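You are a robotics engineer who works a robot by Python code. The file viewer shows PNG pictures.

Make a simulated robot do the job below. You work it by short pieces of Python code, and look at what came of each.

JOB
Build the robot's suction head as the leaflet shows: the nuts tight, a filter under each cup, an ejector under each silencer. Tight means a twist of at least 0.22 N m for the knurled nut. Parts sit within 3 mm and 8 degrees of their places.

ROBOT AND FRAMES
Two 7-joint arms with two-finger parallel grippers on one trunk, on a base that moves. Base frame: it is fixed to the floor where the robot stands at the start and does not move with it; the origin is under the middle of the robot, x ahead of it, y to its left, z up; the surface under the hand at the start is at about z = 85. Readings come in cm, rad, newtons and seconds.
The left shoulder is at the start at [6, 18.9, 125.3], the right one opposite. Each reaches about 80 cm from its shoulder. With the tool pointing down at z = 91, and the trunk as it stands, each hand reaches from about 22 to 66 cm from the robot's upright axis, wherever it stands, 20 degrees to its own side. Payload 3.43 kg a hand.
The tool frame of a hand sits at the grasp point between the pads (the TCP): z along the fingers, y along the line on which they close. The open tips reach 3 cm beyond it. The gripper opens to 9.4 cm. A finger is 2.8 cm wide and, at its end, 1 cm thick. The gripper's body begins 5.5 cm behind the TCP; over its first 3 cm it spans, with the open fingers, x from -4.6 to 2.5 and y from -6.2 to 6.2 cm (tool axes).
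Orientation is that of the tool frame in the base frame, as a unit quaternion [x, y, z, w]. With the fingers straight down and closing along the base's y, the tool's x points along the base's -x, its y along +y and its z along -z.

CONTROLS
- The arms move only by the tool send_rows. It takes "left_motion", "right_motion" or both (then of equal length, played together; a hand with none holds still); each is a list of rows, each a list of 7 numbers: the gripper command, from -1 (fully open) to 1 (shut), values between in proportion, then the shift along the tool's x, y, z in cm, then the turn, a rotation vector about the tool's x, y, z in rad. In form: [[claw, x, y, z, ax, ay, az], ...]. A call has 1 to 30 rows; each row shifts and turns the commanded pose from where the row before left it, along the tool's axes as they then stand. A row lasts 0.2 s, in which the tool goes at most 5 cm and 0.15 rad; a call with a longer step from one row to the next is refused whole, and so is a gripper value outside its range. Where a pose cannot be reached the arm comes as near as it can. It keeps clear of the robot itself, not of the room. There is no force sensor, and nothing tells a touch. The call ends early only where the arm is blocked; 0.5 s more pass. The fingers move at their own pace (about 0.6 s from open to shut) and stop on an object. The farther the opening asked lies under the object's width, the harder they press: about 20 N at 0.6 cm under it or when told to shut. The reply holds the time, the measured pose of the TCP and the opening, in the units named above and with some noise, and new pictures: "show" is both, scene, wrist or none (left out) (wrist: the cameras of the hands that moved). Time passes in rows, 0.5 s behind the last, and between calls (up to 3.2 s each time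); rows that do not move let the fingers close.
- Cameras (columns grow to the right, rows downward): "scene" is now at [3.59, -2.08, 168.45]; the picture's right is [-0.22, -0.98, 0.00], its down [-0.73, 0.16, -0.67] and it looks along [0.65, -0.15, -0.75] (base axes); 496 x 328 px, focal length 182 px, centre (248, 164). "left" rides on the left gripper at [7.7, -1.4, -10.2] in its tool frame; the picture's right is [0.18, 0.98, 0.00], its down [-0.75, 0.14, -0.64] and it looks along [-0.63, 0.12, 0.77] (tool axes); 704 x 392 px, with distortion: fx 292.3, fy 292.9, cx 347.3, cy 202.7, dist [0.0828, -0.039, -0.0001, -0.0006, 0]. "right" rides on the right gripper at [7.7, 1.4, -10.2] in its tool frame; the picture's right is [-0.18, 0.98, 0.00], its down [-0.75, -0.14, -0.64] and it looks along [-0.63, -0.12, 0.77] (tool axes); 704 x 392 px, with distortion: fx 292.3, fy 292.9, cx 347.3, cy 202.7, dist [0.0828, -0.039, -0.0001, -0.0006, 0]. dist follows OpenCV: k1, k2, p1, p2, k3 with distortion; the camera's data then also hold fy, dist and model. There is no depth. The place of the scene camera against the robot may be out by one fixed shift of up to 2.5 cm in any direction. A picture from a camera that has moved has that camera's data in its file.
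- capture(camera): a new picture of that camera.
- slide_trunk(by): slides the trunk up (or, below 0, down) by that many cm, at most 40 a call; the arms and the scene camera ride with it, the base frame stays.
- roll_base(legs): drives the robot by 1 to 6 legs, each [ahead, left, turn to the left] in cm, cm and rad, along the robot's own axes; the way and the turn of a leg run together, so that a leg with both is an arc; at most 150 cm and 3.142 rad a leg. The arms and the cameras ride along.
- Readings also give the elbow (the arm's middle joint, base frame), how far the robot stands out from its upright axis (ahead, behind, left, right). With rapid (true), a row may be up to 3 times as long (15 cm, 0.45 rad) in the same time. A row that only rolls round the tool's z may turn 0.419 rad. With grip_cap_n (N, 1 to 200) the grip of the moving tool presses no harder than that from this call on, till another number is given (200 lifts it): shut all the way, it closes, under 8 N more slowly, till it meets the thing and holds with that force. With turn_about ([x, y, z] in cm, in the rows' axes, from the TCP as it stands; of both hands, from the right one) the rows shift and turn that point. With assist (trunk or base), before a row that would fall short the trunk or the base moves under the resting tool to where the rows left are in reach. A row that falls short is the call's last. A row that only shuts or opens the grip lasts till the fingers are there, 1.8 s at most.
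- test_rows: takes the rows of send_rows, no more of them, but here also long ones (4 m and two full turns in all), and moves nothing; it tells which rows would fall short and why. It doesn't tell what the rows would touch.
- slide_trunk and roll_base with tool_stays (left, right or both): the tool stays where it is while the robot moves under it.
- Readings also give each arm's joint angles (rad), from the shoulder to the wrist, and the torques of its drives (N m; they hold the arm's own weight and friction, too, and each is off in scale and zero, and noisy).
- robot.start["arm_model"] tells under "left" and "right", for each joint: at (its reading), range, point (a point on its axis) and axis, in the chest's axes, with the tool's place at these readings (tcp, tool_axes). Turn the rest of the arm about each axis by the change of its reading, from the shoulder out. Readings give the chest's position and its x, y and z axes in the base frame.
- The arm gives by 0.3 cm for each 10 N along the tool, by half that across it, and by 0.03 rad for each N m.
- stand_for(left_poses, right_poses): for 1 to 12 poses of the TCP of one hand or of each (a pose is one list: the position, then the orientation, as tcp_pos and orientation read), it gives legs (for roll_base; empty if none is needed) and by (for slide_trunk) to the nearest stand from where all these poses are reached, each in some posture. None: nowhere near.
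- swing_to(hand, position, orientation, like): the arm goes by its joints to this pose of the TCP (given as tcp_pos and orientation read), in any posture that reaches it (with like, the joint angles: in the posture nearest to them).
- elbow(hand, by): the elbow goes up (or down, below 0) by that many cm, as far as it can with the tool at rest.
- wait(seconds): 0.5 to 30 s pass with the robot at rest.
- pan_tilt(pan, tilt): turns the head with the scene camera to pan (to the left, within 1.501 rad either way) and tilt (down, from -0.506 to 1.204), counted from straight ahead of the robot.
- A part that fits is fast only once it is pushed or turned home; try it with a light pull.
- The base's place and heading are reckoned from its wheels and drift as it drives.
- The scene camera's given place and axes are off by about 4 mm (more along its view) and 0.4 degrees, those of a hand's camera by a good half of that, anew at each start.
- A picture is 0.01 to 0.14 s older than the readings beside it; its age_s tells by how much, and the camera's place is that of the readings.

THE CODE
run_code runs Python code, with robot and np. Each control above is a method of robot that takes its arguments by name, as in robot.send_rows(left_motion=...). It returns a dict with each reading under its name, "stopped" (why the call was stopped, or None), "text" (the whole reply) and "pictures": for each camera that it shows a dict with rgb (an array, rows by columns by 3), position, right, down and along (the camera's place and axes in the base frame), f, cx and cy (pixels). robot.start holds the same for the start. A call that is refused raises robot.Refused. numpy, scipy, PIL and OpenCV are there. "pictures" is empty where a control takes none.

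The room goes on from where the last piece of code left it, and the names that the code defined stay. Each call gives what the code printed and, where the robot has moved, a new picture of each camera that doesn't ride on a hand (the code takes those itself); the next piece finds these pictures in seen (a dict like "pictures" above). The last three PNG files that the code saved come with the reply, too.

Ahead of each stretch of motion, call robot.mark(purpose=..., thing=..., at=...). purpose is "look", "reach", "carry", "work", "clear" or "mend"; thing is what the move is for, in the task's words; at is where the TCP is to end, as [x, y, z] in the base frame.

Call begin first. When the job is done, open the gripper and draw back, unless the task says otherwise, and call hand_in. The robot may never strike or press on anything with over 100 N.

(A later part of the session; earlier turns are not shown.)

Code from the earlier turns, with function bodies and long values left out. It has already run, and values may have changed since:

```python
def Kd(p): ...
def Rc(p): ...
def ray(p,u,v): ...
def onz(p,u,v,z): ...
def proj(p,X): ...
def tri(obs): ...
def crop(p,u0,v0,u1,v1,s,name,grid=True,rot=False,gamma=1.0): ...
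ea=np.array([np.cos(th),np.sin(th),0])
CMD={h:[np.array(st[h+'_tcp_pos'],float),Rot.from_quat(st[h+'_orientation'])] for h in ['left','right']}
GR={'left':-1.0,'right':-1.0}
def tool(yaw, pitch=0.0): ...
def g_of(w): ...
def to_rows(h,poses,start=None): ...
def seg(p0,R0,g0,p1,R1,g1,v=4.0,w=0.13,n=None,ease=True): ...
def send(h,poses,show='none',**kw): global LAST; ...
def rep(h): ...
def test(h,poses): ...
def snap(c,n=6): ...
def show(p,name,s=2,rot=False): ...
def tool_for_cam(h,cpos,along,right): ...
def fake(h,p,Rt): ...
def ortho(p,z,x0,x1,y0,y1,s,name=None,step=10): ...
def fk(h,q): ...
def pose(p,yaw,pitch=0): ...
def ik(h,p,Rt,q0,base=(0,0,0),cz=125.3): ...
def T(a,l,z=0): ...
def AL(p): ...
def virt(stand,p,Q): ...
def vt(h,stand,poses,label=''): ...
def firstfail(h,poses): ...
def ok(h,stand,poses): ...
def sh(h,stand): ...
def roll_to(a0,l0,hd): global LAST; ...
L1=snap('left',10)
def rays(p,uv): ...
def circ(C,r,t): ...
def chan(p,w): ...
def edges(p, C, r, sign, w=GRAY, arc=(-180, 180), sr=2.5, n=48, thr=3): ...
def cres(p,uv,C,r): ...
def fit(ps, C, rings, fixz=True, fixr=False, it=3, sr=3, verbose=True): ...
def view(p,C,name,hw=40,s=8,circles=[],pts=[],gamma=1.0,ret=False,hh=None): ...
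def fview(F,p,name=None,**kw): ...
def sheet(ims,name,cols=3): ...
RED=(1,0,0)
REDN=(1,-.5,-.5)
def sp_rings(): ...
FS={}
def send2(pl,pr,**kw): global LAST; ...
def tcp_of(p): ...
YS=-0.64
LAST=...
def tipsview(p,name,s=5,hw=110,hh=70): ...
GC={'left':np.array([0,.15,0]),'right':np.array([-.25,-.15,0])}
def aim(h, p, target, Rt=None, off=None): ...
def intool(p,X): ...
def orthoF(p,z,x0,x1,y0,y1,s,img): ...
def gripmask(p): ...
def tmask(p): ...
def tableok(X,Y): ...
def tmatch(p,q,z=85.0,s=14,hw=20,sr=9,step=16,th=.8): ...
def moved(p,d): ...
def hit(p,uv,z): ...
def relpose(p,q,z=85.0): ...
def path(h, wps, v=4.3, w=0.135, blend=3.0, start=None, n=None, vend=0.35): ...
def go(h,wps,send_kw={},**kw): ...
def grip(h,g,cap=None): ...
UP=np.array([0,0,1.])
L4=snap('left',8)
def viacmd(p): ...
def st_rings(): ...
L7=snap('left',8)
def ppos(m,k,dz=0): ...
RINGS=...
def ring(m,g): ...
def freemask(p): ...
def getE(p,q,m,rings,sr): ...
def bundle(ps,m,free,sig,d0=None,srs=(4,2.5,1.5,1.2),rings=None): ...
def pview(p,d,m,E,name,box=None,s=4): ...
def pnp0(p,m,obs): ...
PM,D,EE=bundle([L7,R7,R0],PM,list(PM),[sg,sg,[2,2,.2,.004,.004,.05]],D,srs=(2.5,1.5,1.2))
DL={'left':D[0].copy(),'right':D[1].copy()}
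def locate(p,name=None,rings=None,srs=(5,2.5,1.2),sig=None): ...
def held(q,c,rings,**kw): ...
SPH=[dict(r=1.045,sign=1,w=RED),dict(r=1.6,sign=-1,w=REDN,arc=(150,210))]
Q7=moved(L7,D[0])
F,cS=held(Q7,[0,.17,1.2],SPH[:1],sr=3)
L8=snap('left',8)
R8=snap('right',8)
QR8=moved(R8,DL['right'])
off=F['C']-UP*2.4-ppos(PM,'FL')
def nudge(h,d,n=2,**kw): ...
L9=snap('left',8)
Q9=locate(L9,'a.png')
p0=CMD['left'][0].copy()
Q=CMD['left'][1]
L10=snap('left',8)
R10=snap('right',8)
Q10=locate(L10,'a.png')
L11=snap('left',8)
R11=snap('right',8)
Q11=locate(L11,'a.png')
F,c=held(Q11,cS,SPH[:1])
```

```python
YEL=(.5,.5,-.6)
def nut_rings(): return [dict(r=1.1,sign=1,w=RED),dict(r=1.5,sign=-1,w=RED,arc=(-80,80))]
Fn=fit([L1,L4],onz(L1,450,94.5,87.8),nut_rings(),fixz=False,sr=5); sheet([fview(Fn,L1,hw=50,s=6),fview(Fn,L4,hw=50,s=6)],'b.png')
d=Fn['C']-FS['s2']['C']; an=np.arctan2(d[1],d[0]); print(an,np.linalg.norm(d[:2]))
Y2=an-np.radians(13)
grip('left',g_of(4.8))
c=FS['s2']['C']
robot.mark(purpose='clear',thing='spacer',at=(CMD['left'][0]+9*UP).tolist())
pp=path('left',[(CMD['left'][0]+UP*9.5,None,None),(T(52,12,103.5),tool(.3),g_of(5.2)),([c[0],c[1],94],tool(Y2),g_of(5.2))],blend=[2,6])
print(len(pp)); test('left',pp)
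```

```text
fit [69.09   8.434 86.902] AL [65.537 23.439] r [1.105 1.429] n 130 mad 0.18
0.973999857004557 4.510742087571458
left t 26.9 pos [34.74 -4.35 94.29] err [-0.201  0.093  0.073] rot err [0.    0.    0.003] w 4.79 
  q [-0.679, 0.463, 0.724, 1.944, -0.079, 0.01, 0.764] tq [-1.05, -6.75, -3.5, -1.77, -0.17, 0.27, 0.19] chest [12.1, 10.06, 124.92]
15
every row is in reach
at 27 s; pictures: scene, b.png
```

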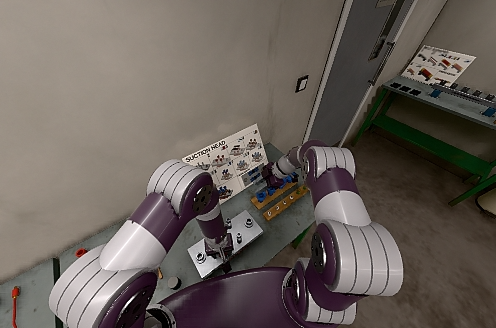

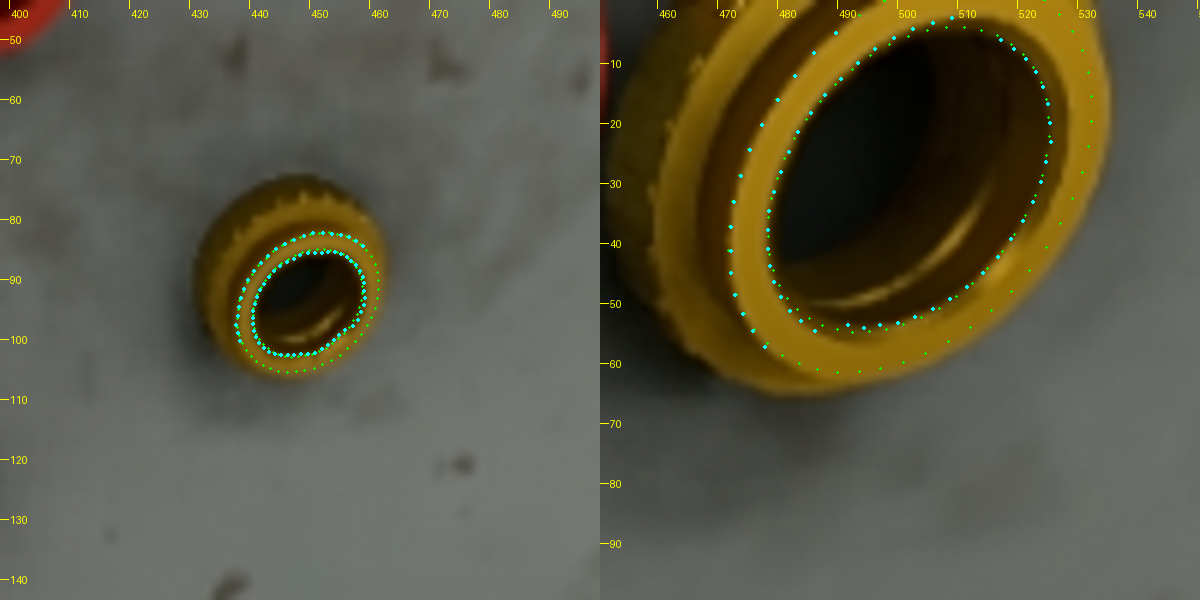

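```python
robot.mark(purpose='reach',thing='spacer',at=[c[0],c[1],88.5])
send('left',pp)
L12=snap('left',8); R12=snap('right',6); show(L12,'a.png'); crop(R12,430,20,610,200,5,'b.png',rot=True,grid=False)
F=fit([L12],c,sp_rings(),sr=6); print(intool(L12,F['C']),tcp_of(L12)[0])
```

```text
left t 30.5 pos [66.43  5.04 94.05] err [-0.125  0.337  0.05 ] rot err [0.002 0.001 0.   ] w 5.17 
  q [0.227, 0.78, 0.469, 1.464, -0.002, 0.428, 1.162] tq [-1.2, -9.82, -5.14, -4.23, -0.21, 0.08, 0.21] chest [12.16, 10.28, 124.66]
fit [66.306  4.617 87.4  ] AL [63.662 19.103] r [1.582 1.04 ] n 94 mad 0.28
[ 0.402 -0.088  6.564] [66.548  4.961 93.964]
at 31 s; pictures: scene, a.png, b.png
```

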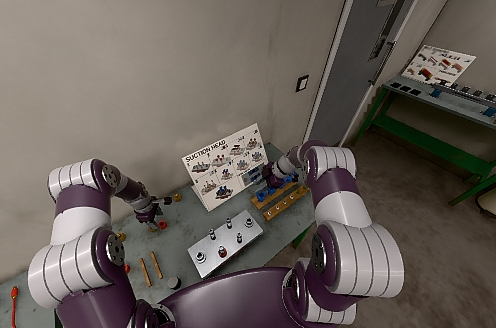

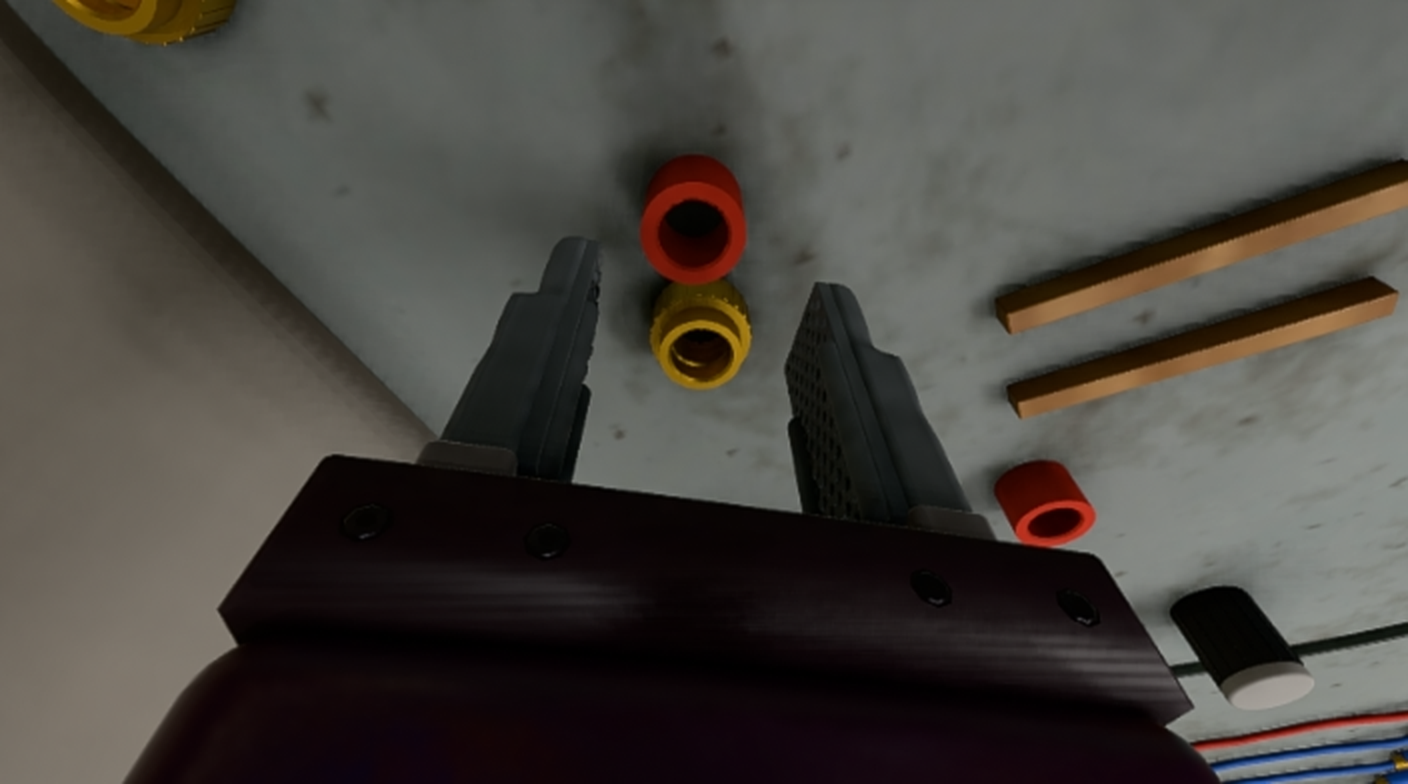

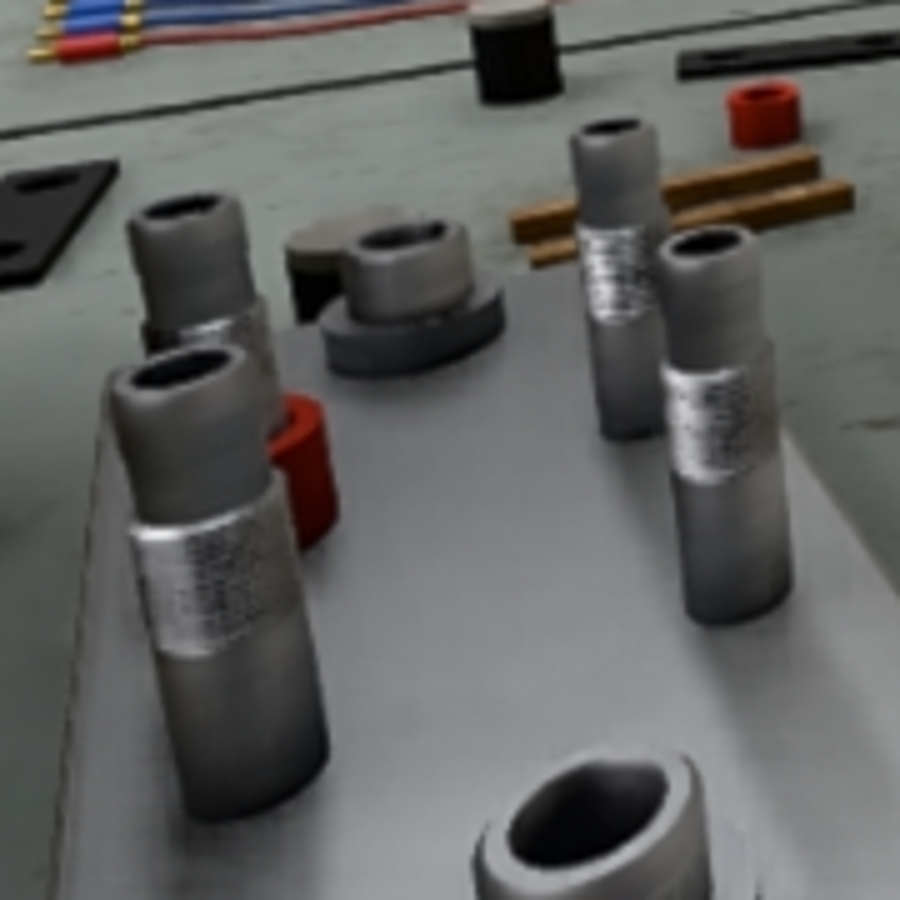

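```python
GC['left']=np.array([0,.165,0])
BIAS={'left':tcp_of(Q9)[0]-Q9['cmd'][0]}; print(BIAS, tcp_of(Q7)[0]-Q7['cmd'][0])
tg=aim('left',L12,[*F['C'][:2],88.55])
go('left',[(tg,None,g_of(4.4))],v=3)
Lx=snap('left',4); Fx=fit([Lx],F['C'],sp_rings(),sr=5); c0=intool(Lx,Fx['C']); print(c0)
assert abs(c0[0])<.35 and abs(c0[1]-.165)<.4
grip('left',1.0,cap=10)
Lx=snap('left',6); Fh,cS=held(Lx,[c0[0],.165,c0[2]],SPH[:1],sr=3); fview(Fh,Lx,'b.png',hw=60,s=6)
assert LAST['left_grip_width']>2.9
def over(h,X,c,Rt): return np.array(X)-Rt.apply(c)-BIAS[h]
hv=over('left',ppos(PM,'BL')+UP*(2.4+.9),cS,tool(YS))
robot.mark(purpose='carry',thing='spacer',at=(hv-UP*8.3).tolist())
go('left',[(CMD['left'][0]+6*UP,None,None),(T(52,9,hv[2]+1.5),tool(-.2),None),(hv,tool(YS),None)],blend=[3,7])
Lx=snap('left',8); Qx=locate(Lx,'a.png'); F,c=held(Qx,cS,SPH[:1]); print('off',F['C']-UP*2.4-ppos(PM,'BL'))
```

```text
{'left': array([ 0.053, -0.12 ,  0.208])} [-0.354  0.04   0.249]
left t 32.7 pos [66.43  4.21 88.51] err [ 0.006 -0.027 -0.076] rot err [0.003 0.003 0.   ] w 4.38 
  q [0.211, 0.939, 0.48, 1.353, 0.002, 0.372, 1.175] tq [-1.11, -10.1, -5.19, -3.19, -0.1, 0.08, 0.23] chest [12.19, 10.28, 124.66]
fit [66.265  4.608 87.4  ] AL [63.624 19.085] r [1.562 1.021] n 92 mad 0.29
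[-0.02   0.388  0.998]
left t 33.7 pos [66.41  4.24 88.55] err [-0.014  0.003 -0.036] rot err [-0.003  0.003 -0.002] w 3.08 
  q [0.213, 0.935, 0.483, 1.358, 0.009, 0.365, 1.166] tq [-0.13, -10.23, -5.14, -3.33, -0.14, 0.14, 0.1] chest [12.2, 10.27, 124.66]
 held [-0.01   0.182  0.998] r [1.095] mad 0.25
left t 37.1 pos [ 42.22  -6.5  102.31] err [-0.23  -0.301  0.205] rot err [ 0.002 -0.001  0.001] w 3.08 
  q [-0.468, 0.309, 0.576, 1.923, -0.005, 0.332, 0.476] tq [-0.03, -6.33, -4.58, -3.3, -0.12, 0.04, 0.13] chest [12.07, 10.19, 124.73]
[(174, 0.19)]
 corr [0.275 0.051 0.114] [-5.605 -0.919  1.756]
 held [0.059 0.126 0.998] r [1.019] mad 0.09
off [-0.148 -0.224  0.951]
at 37 s; pictures: scene, b.png, a.png
```

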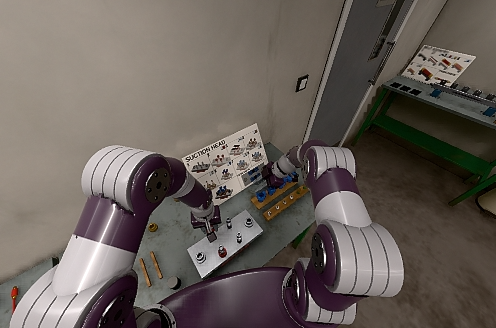

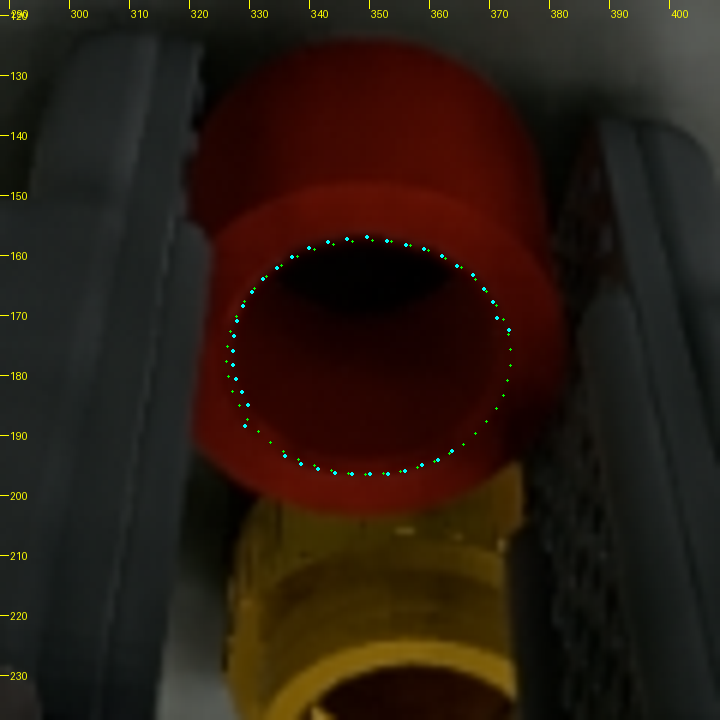

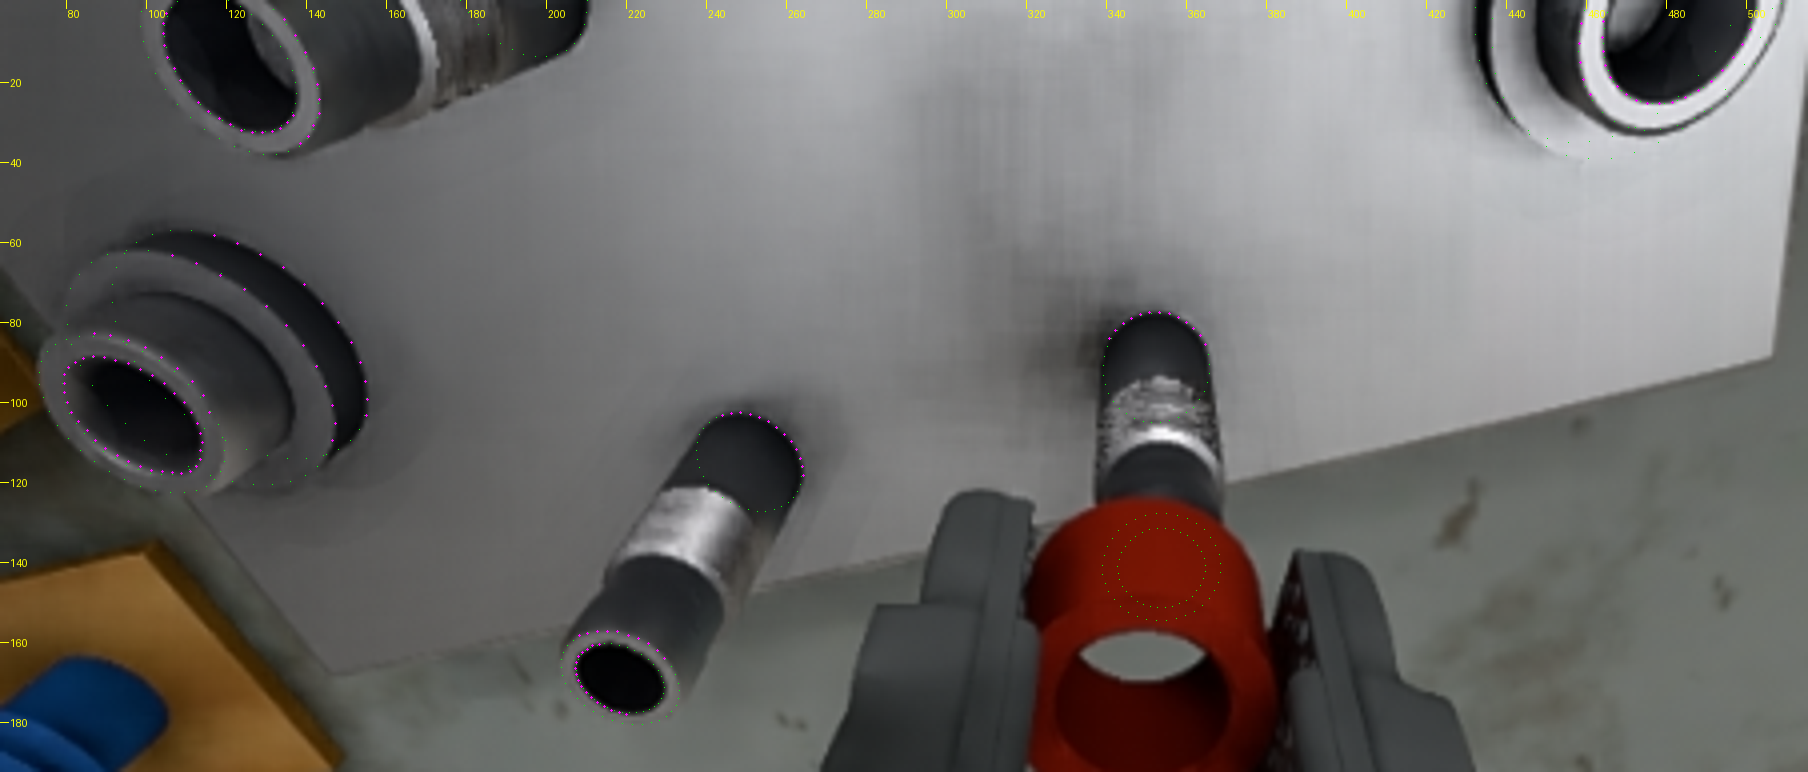

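```python
Rx=snap('right',10); QR=locate(Rx,None,rings=[g for g in RINGS if not(g[0] in('BL',) and g[1] is None) and not(g[0]=='FL' and g[1])],srs=(2.5,1.2))
def bysize(q,F,rt,j=0): return q['position']+(F['C']-q['position'])*rt/F['r'][j]
ims=[]
for rt in (1.043,1.065):
    C=bysize(Qx,F,rt); print(rt,intool(Qx,C),'off',C-UP*2.4-ppos(PM,'BL'))
    ims.append(view(QR,C-UP*2,None,hw=35,s=10,circles=[(C,1.6*rt/1.043),(C-2.4*UP,1.6*rt/1.043),(ppos(PM,'BL'),.81)]))
sheet(ims,'a.png')
C=bysize(Qx,F,1.055)
view(Qx,C,'b.png',hw=60,s=8,circles=[(C,1.61),(C-2.4*UP,1.61),(C,1.055),(C-2.4*UP,1.055)],gamma=.7);
```

```text
[(236, 0.15)]
 corr [-0.034 -0.035 -0.01 ] [ 3.403 -0.149 -2.638]
1.043 [-0.121  0.163  1.259] off [ 0.018 -0.304  0.69 ]
1.065 [-0.286  0.196  1.499] off [ 0.17  -0.377  0.45 ]
at 37 s; pictures: a.png, b.png
```

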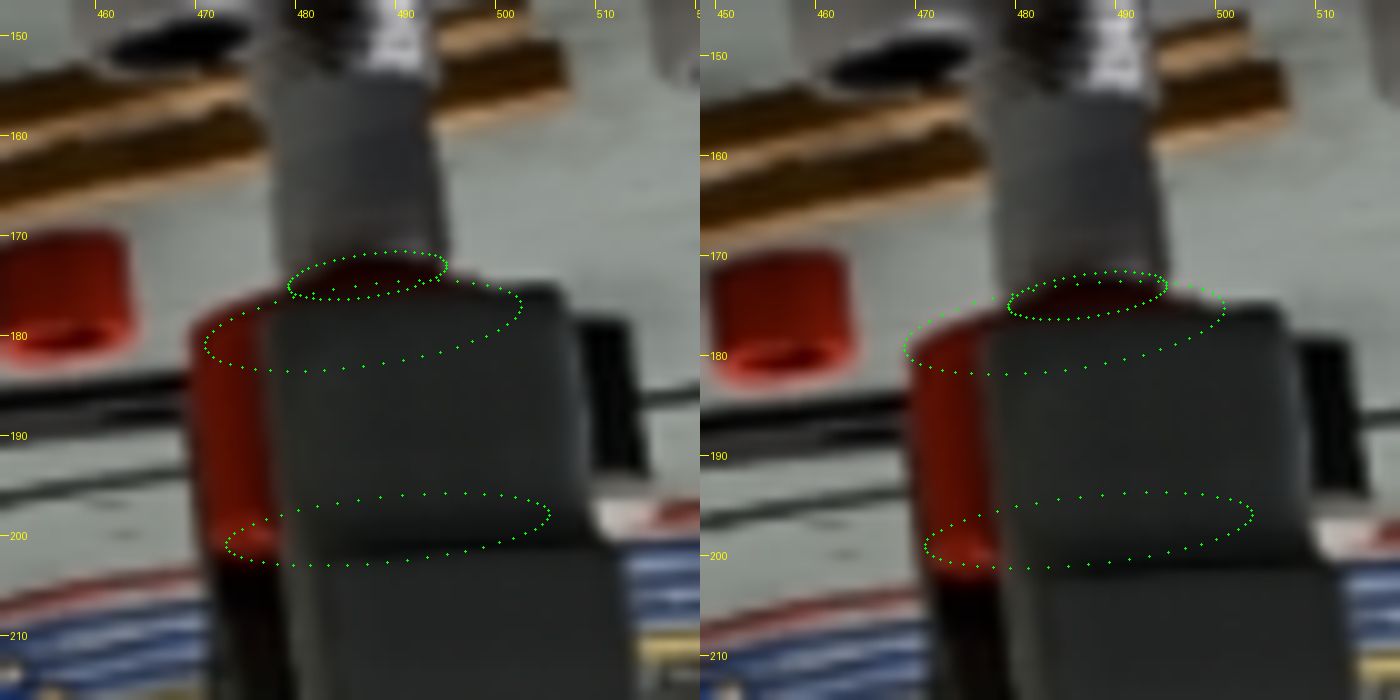

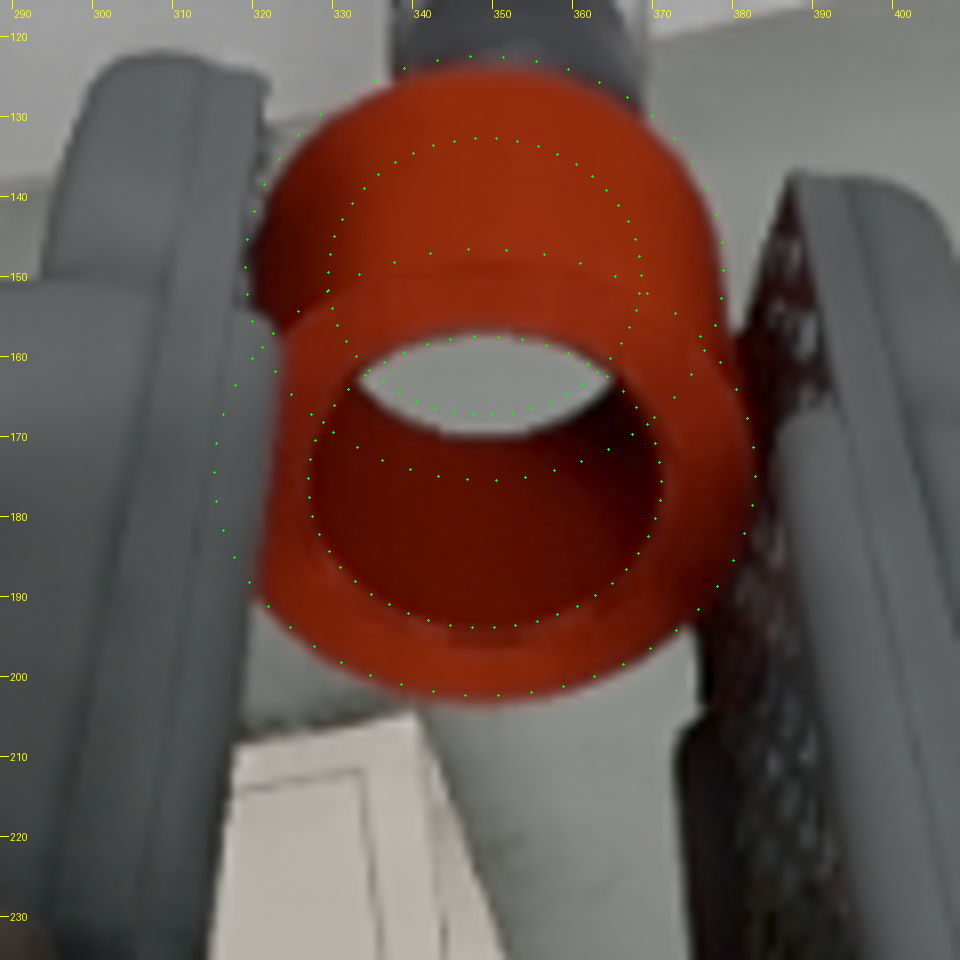

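```python
HS=2.2; RTS=1.06
def sp_rings(): return [dict(r=1.6,sign=-1,w=REDN,arc=(100,260)),dict(r=1.05,sign=1,w=RED)]
def meas_sp(k,c,name=None):
    p=snap('left',8); q=locate(p,name,rings=[g for g in RINGS if not(g[0] in DONE and g[1]=='dzb')]); F,c2=held(q,c,SPH[:1]); C=bysize(q,F,RTS)
    off=C-UP*HS-ppos(PM,k); print('off',off,'in tool',intool(q,C)); return q,off,intool(q,C)
DONE={'FL'}
def seat_spacer(k,off,c):
    for i in range(3):
        if np.linalg.norm(off[:2])<.12 and off[2]<1.2: break
        nudge('left',[-off[0],-off[1],min(0,.35-off[2])])
        q,off,c=meas_sp(k,c,'a.png')
    assert np.linalg.norm(off[:2])<.15
    p0=CMD['left'][0]; lat=np.array([-off[0],-off[1],0])*.8
    go('left',[(p0+lat-UP*min(.3,off[2]-.1),None,None),(p0+lat-UP*(off[2]-PM['dzb']-.05),None,None)],v=1.8,blend=.1)
    Lz=snap('left',6); Rz=snap('right',6); t,Q=tcp_of(Lz)
    sheet([view(Lz,t+Q.apply(c),None,hw=70,s=4,gamma=.7,circles=[(t+Q.apply(c),RTS)]),view(moved(Rz,DL['right']),ppos(PM,k,-5),None,hw=56,s=5,circles=[(ppos(PM,k,PM['dzb']),1.625),(ppos(PM,k,PM['dzb']+HS),1.625)])],'b.png')
C=bysize(Qx,F,RTS); off=C-UP*HS-ppos(PM,'BL')
seat_spacer('BL',off,intool(Qx,C))
```

```text
left t 37.8 pos [ 42.14  -6.06 101.93] err [-0.175 -0.222  0.18 ] rot err [ 0.001 -0.003  0.003] w 3.08 
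  q [-0.464, 0.305, 0.586, 1.936, -0.007, 0.311, 0.473] tq [-0.93, -6.51, -4.89, -3.35, -0.17, 0.26, 0.18] chest [12.07, 10.19, 124.73]
[(202, 0.19)]
 corr [0.318 0.102 0.08 ] [-4.351 -1.093  0.245]
 held [-0.229  0.183  1.445] r [1.07] mad 0.21
off [0.005 0.154 0.448] in tool [-0.157  0.168  1.34 ]
left t 39.2 pos [ 42.12  -6.09 101.77] err [-0.189 -0.098  0.118] rot err [ 0.001 -0.003  0.003] w 3.08 
  q [-0.463, 0.311, 0.588, 1.932, -0.005, 0.307, 0.471] tq [-0.46, -6.54, -4.77, -3.03, -0.2, 0.25, 0.23] chest [12.07, 10.19, 124.73]
[(197, 0.2)]
 corr [0.175 0.068 0.079] [-4.289 -0.083  1.798]
 held [-0.159  0.168  1.34 ] r [1.059] mad 0.20
off [0.047 0.129 0.304] in tool [-0.164  0.169  1.348]
left t 39.8 pos [ 42.09  -6.11 101.61] err [-0.172  0.012 -0.042] rot err [ 0.001 -0.003  0.003] w 3.08 
  q [-0.468, 0.314, 0.588, 1.929, -0.009, 0.307, 0.478] tq [-0.75, -6.49, -4.46, -3.12, -0.1, 0.09, 0.13] chest [12.07, 10.19, 124.73]
[(202, 0.19)]
 corr [ 0.249 -0.085  0.171] [-4.476 -0.103  2.218]
 held [-0.165  0.172  1.348] r [1.06] mad 0.19
off [-0.057  0.035  0.23 ] in tool [-0.167  0.172  1.35 ]
left t 41.5 pos [42.22 -6.15 94.27] err [-0.088 -0.     0.243] rot err [-0.001 -0.002  0.003] w 3.12 
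  q [-0.464, 0.517, 0.677, 1.806, -0.01, 0.138, 0.48] tq [-0.7, -7.46, -4.26, -2.05, -0.18, -0.09, 0.18] chest [12.08, 10.18, 124.73]
at 42 s; pictures: scene, a.png, b.png
```

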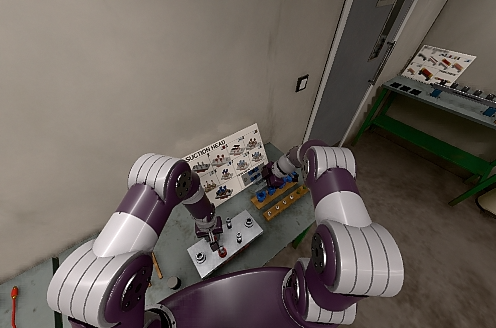

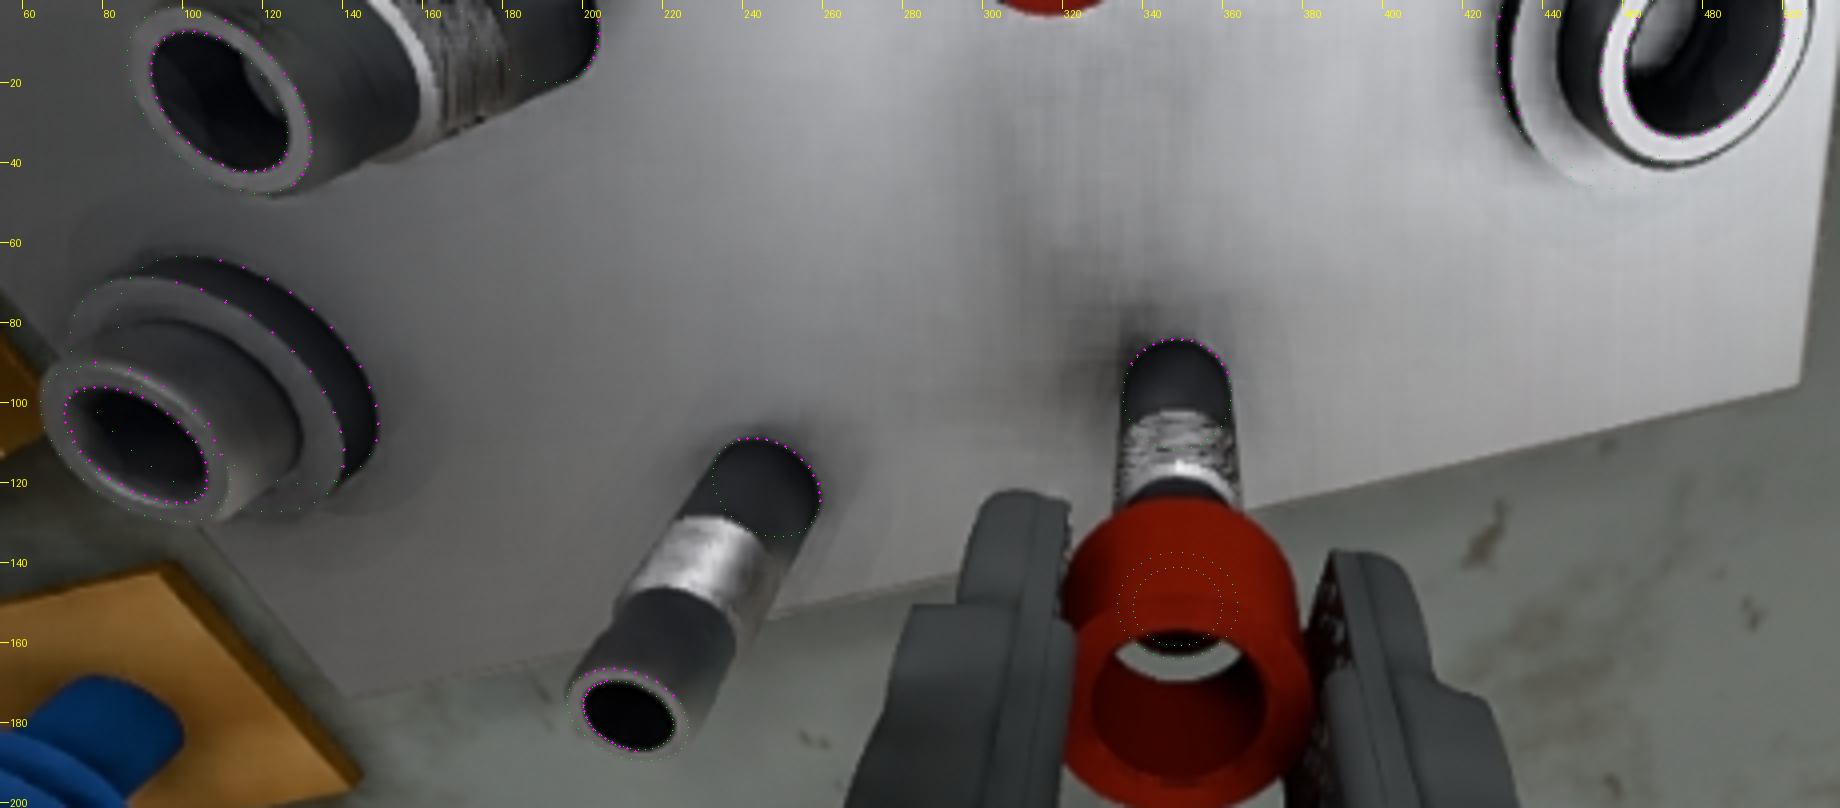

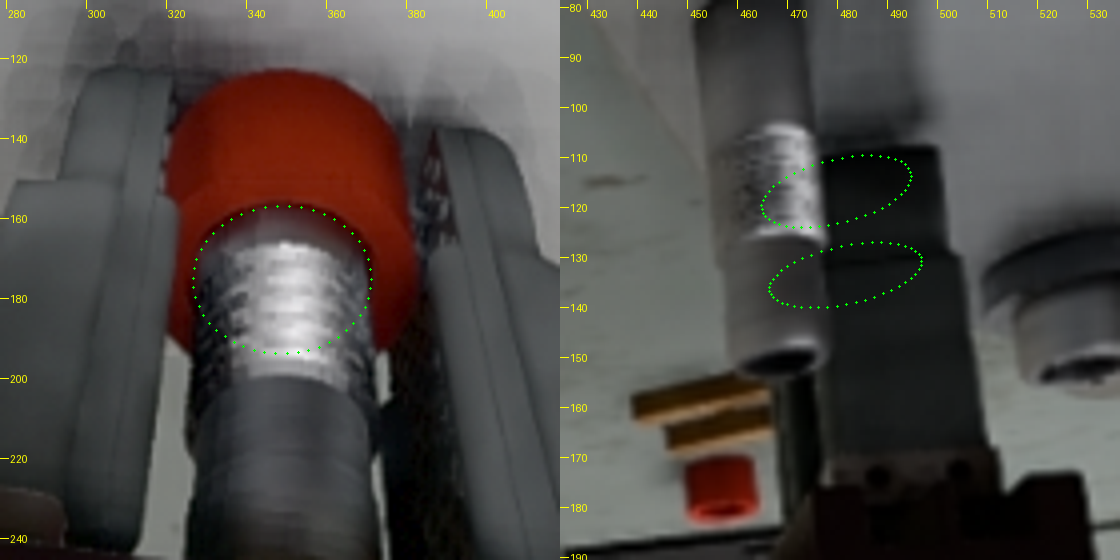

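```python
DONE.add('BL')
ZS=87.2
F1=fit([L7],onz(L7,671,172,ZS),sp_rings(),sr=4); F4=fit([L1],onz(L1,683,93,ZS),sp_rings(),sr=4)
def to_spacer(c,yaw,via):
    grip('left',g_of(4.8))
    robot.mark(purpose='reach',thing='spacer',at=[c[0],c[1],88.5])
    go('left',[(CMD['left'][0]+UP*9.5,None,None),(via,tool((yaw+YS)/2),g_of(5.2)),([c[0],c[1],94],tool(yaw),g_of(5.2))],blend=[2,6])
    p=snap('left',8); show(p,'a.png'); F=fit([p],c,sp_rings(),sr=8); print(intool(p,F['C'])); return p,F
robot.mark(purpose='clear',thing='spacer',at=(CMD['left'][0]+9*UP).tolist())
Lp,F=to_spacer(F1['C'],YS,T(49,22,102))
```

```text
fit [62.012 24.917 87.2  ] AL [55.004 37.96 ] r [1.665 1.046] n 70 mad 0.19
fit [81.745 34.071 87.2  ] AL [72.237 51.234] r [1.669 1.058] n 70 mad 0.12
left t 42.1 pos [42.29 -6.19 94.12] err [-0.018 -0.04   0.093] rot err [ 0.001 -0.003  0.003] w 4.8 
  q [-0.463, 0.518, 0.677, 1.806, -0.016, 0.136, 0.483] tq [-0.88, -7.64, -4.23, -1.84, -0.21, 0.22, 0.22] chest [12.09, 10.18, 124.72]
left t 45.7 pos [62.13 24.97 94.27] err [0.118 0.053 0.27 ] rot err [ 0.001 -0.004 -0.003] w 5.19 
  q [0.735, 0.565, 0.642, 1.714, 0.005, 0.215, -0.74] tq [-0.65, -7.88, -4.59, -2.76, -0.18, 0.05, 0.23] chest [12.23, 10.27, 124.69]
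fit [61.6   24.973 87.2  ] AL [54.59  37.924] r [1.642 1.06 ] n 70 mad 0.13
[ 0.304 -0.294  7.13 ]
at 46 s; pictures: scene, a.png
```

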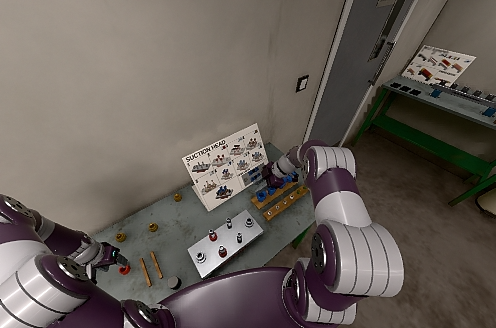

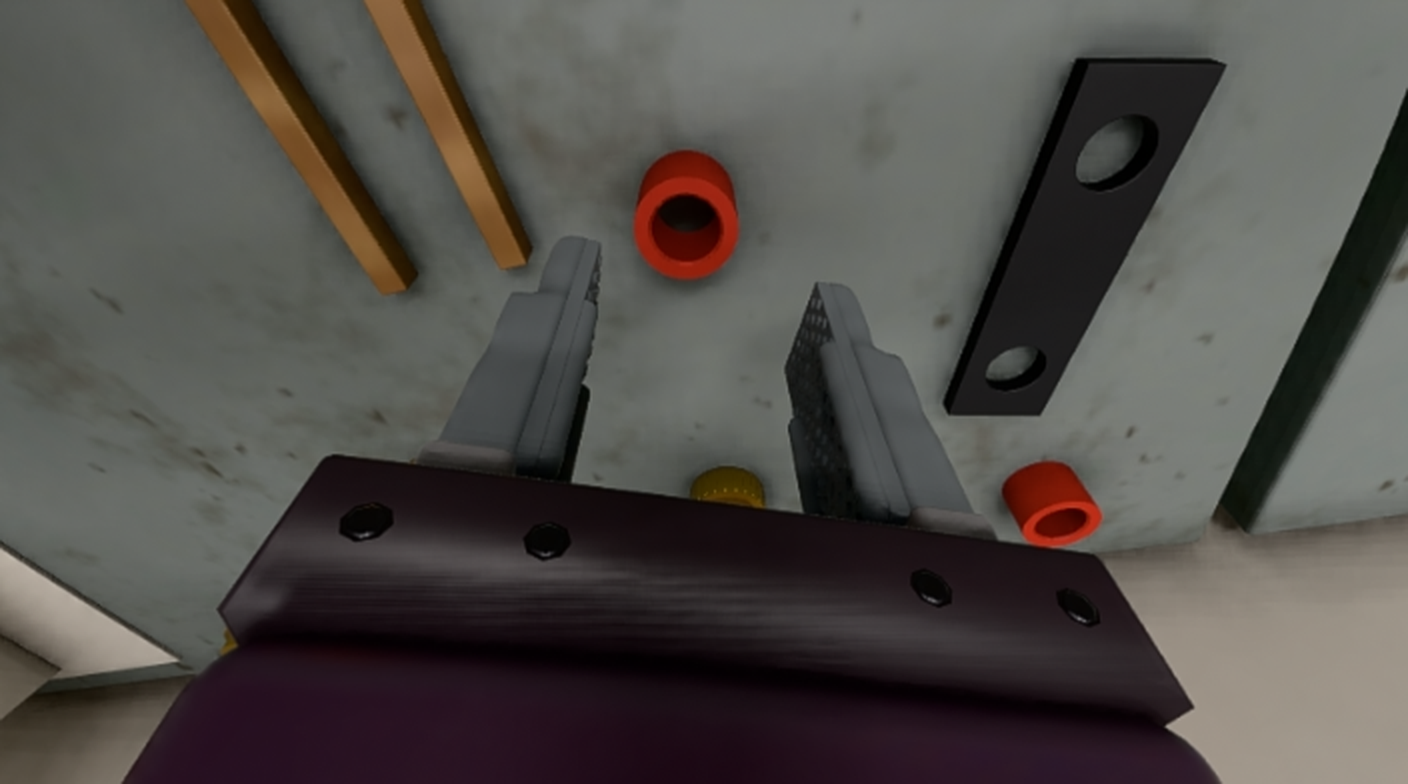

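```python
LK2=Lp
def take_spacer(p,F,k,via,yaw=YS):
    C=bysize(p,F,RTS,1); C=(C+F['C'])/2
    tg=aim('left',p,C+UP*1.3)
    go('left',[(tg,None,g_of(4.4))],v=3)
    Lx=snap('left',4); Fx=fit([Lx],C,sp_rings(),sr=6); c0=intool(Lx,bysize(Lx,Fx,RTS,1)); print(c0)
    assert abs(c0[0])<.4 and abs(c0[1]-.165)<.45
    grip('left',1.0,cap=10)
    assert LAST['left_grip_width']>2.9
    c=np.array([c0[0],.165,c0[2]])
    hv=over('left',ppos(PM,k)+UP*(HS+.8),c,tool(yaw))
    robot.mark(purpose='carry',thing='spacer',at=(hv-UP*8.2).tolist())
    go('left',[(CMD['left'][0]+6*UP,None,None),(np.r_[via[:2],hv[2]+2.5],tool(yaw),None),(hv+UP*1.2,None,None),(hv,tool(yaw),None)],blend=[3,7,3])
    return meas_sp(k,c,'a.png')
q,off,c=take_spacer(Lp,F,'FR',T(43,12))
```

```text
left t 47.5 pos [61.44 24.68 88.27] err [-0.065 -0.064  0.103] rot err [ 0.001  0.004 -0.003] w 4.39 
  q [0.728, 0.737, 0.686, 1.604, -0.003, 0.117, -0.724] tq [-0.96, -8.56, -4.49, -1.61, -0.19, 0.15, 0.12] chest [12.23, 10.27, 124.69]
fit [61.544 24.741 87.197] AL [54.586 37.685] r [1.647 1.054] n 67 mad 0.13
[-0.054  0.28   1.227]
left t 48.8 pos [61.42 24.73 88.31] err [-0.085 -0.014  0.143] rot err [ 0.001  0.002 -0.001] w 3.12 
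  q [0.73, 0.737, 0.681, 1.614, 0.01, 0.11, -0.74] tq [-0.38, -8.26, -4.62, -2.28, -0.1, 0.23, 0.2] chest [12.24, 10.26, 124.69]
left t 52.2 pos [ 32.97 -12.17 102.42] err [-0.216  0.19   0.386] rot err [ 0.001  0.002 -0.003] w 3.12 
  q [-0.785, 0.379, 0.538, 1.824, -0.002, 0.401, 0.785] tq [-0.64, -7.47, -4.83, -3.77, -0.14, 0.12, 0.14] chest [12.07, 10.12, 124.7]
[(167, 0.1)]
 corr [0.087 0.076 0.073] [-3.433 -0.768  2.01 ]
 held [-0.083  0.167  1.227] r [1.091] mad 0.29
off [-0.165  0.149  1.268] in tool [0.141 0.122 0.9  ]
at 52 s; pictures: scene, a.png
```

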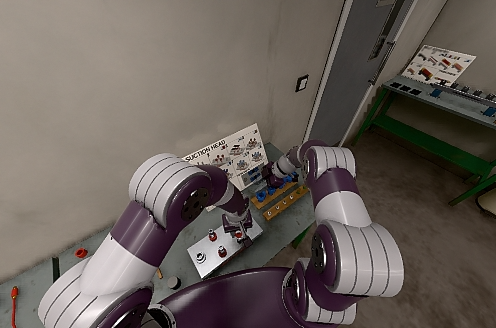

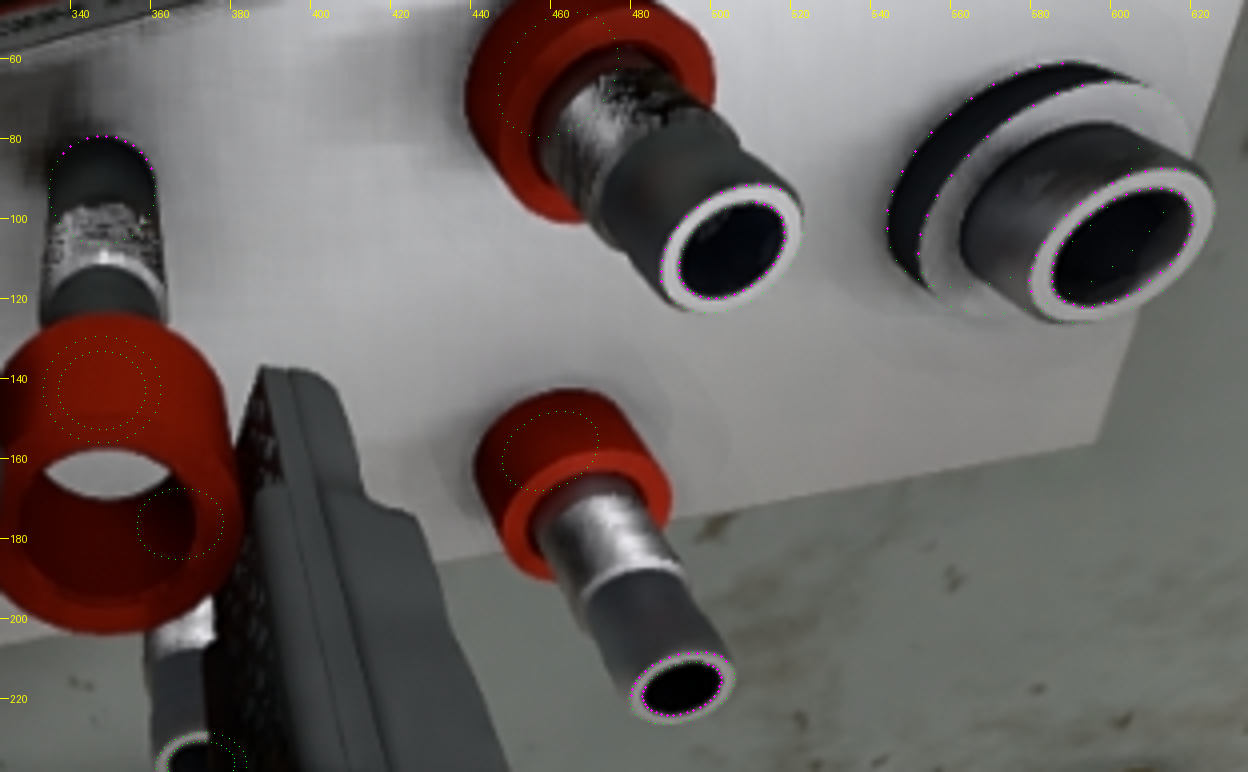

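```python
def meas_sp(k,c,name=None):
    p=snap('left',8); q=locate(p,name,rings=[g for g in RINGS if not(g[0] in DONE and g[1]=='dzb')]); F,c2=held(q,c,SPH[:1]); C=F['C']
    off=C-UP*HS-ppos(PM,k); print('off',off); return q,off,c2
q,off,c=meas_sp('FR',np.array([-.06,.165,1.227]))
C=off+UP*HS+ppos(PM,'FR')
Rx=snap('right',10); QR=locate(Rx,None,rings=[g for g in RINGS if g[0] in('BR','PR','BL') and not (g[0]=='BL' and g[1]) or (g[0]=='FR' and g[1])],srs=(2.5,1.2))
sheet([view(QR,C-UP*2,None,hw=45,s=8,circles=[(C,1.625),(C-HS*UP,1.625),(ppos(PM,'FR'),.81)]),view(q,C,None,hw=60,s=6,circles=[(C,1.625),(C-HS*UP,1.625),(C,1.06),(C-HS*UP,1.06)],gamma=.7)],'a.png')
```

```text
[(167, 0.1)]
 corr [0.088 0.076 0.073] [-3.427 -0.762  1.996]
 held [-0.084  0.167  1.227] r [1.092] mad 0.27
off [0.042 0.05  0.94 ]
[(147, 0.15)]
 corr [-0.03  -0.073  0.025] [ 3.006  0.452 -2.315]
at 52 s; pictures: a.png
```

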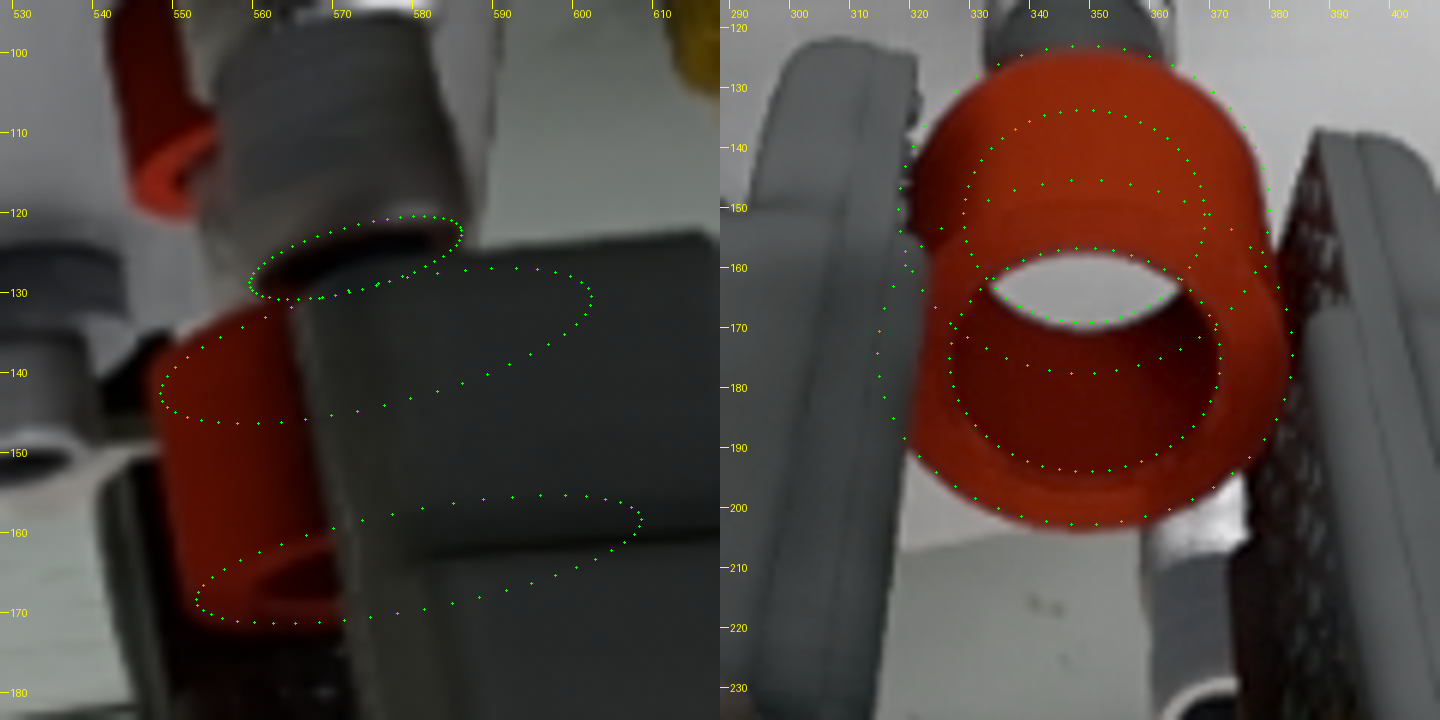

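```python
def seat_spacer(k,off,c):
    for i in range(2):
        if np.linalg.norm(off[:2])<.17 and off[2]<1.3: break
        nudge('left',[-off[0],-off[1],min(0,.4-off[2])])
        q,off,c=meas_sp(k,c,'a.png'); off=off+.08*ea
    assert np.linalg.norm(off[:2])<.2
    p0=CMD['left'][0]; lat=np.array([-off[0],-off[1],0])
    go('left',[(p0+lat-UP*min(.5,off[2]-.1),None,None),(p0+lat-UP*(off[2]-PM['dzb']-.1),None,None)],v=1.8,blend=.1)
    Lz=snap('left',6); Rz=snap('right',6); t,Q=tcp_of(Lz)
    sheet([view(Lz,t+Q.apply(c),None,hw=70,s=4,gamma=.7,circles=[(t+Q.apply(c),RTS)]),view(moved(Rz,DL['right']),ppos(PM,k,-5),None,hw=56,s=5,circles=[(ppos(PM,k,PM['dzb']),1.625),(ppos(PM,k,PM['dzb']+HS),1.625)])],'b.png')
seat_spacer('FR',off+.08*ea,c)
```

```text
left t 54.1 pos [ 32.82 -12.39  94.28] err [-0.246  0.002  0.531] rot err [ 0.003 -0.003  0.002] w 3.13 
  q [-0.796, 0.597, 0.616, 1.698, -0.023, 0.234, 0.819] tq [-3.21, -7.31, -4.71, -3.75, 0.02, -1.42, 0.17] chest [12.11, 10.24, 124.77]
at 54 s; pictures: scene, b.png
```

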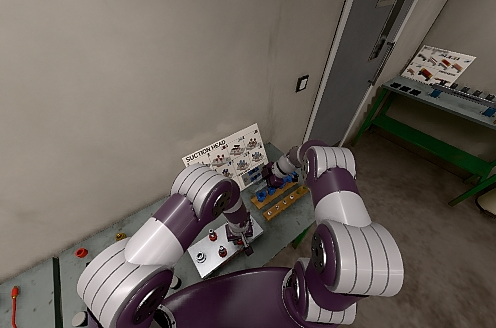

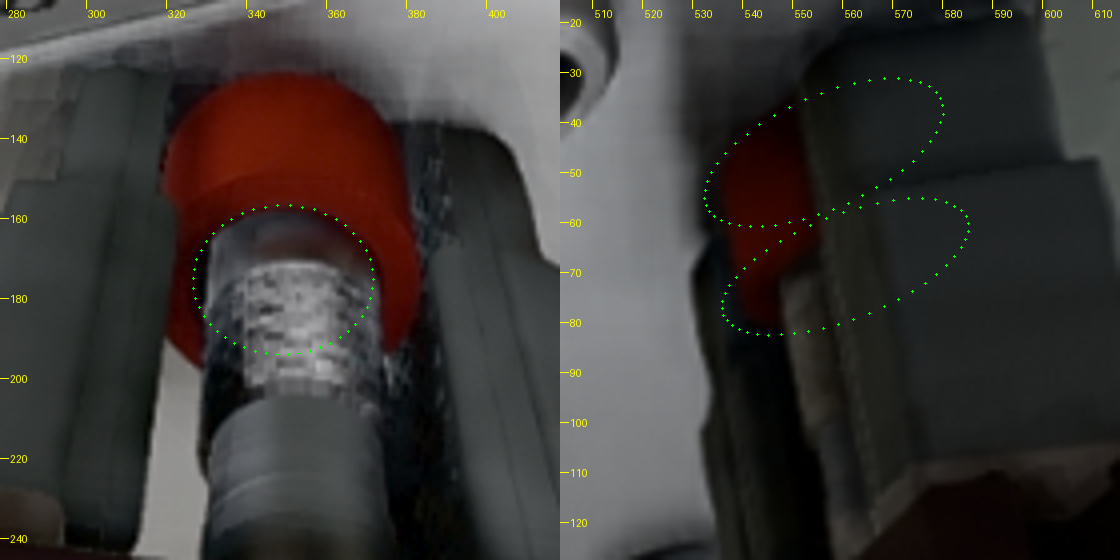

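```python
DONE.add('FR')
F4=fit([LK2],onz(LK2,529,260,ZS),sp_rings(),sr=5)
robot.mark(purpose='clear',thing='spacer',at=(CMD['left'][0]+9*UP).tolist())
grip('left',g_of(4.8))
c=F4['C']
robot.mark(purpose='reach',thing='spacer',at=[c[0],c[1],88.5])
go('left',[(CMD['left'][0]+UP*10.5,None,None),(T(50,22,104),tool(-.5),g_of(5.2)),([c[0],c[1],94],tool(-.35),g_of(5.2))],blend=[2,8])
Lp=snap('left',8); show(Lp,'a.png'); F=fit([Lp],c,sp_rings(),sr=8); print(intool(Lp,F['C']))
Rx=snap('right',6); crop(Rx,430,20,610,200,5,'b.png',rot=True,grid=False);
```

```text
fit [81.521 33.854 87.2  ] AL [72.067 50.973] r [1.711 1.044] n 70 mad 0.20
left t 55.7 pos [ 32.84 -12.51  93.88] err [-0.226 -0.118  0.131] rot err [-0.001 -0.002 -0.001] w 4.82 
  q [-0.792, 0.599, 0.62, 1.698, 0.0, 0.223, 0.794] tq [-0.71, -8.39, -4.98, -2.85, -0.21, 0.26, 0.15] chest [12.12, 10.06, 124.7]
left t 61.0 pos [81.32 33.9  94.12] err [-0.201  0.046  0.12 ] rot err [-0.002  0.002  0.004] w 5.14 
  q [0.864, 1.234, 0.175, 0.843, 0.002, 0.888, -0.569] tq [-0.81, -12.43, -6.19, -5.54, -0.18, 0.17, 0.21] chest [12.31, 10.31, 124.67]
fit [81.416 33.868 87.2  ] AL [71.961 50.963] r [1.65  1.065] n 70 mad 0.21
[-0.076  0.116  6.966]
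at 61 s; pictures: scene, a.png, b.png
```

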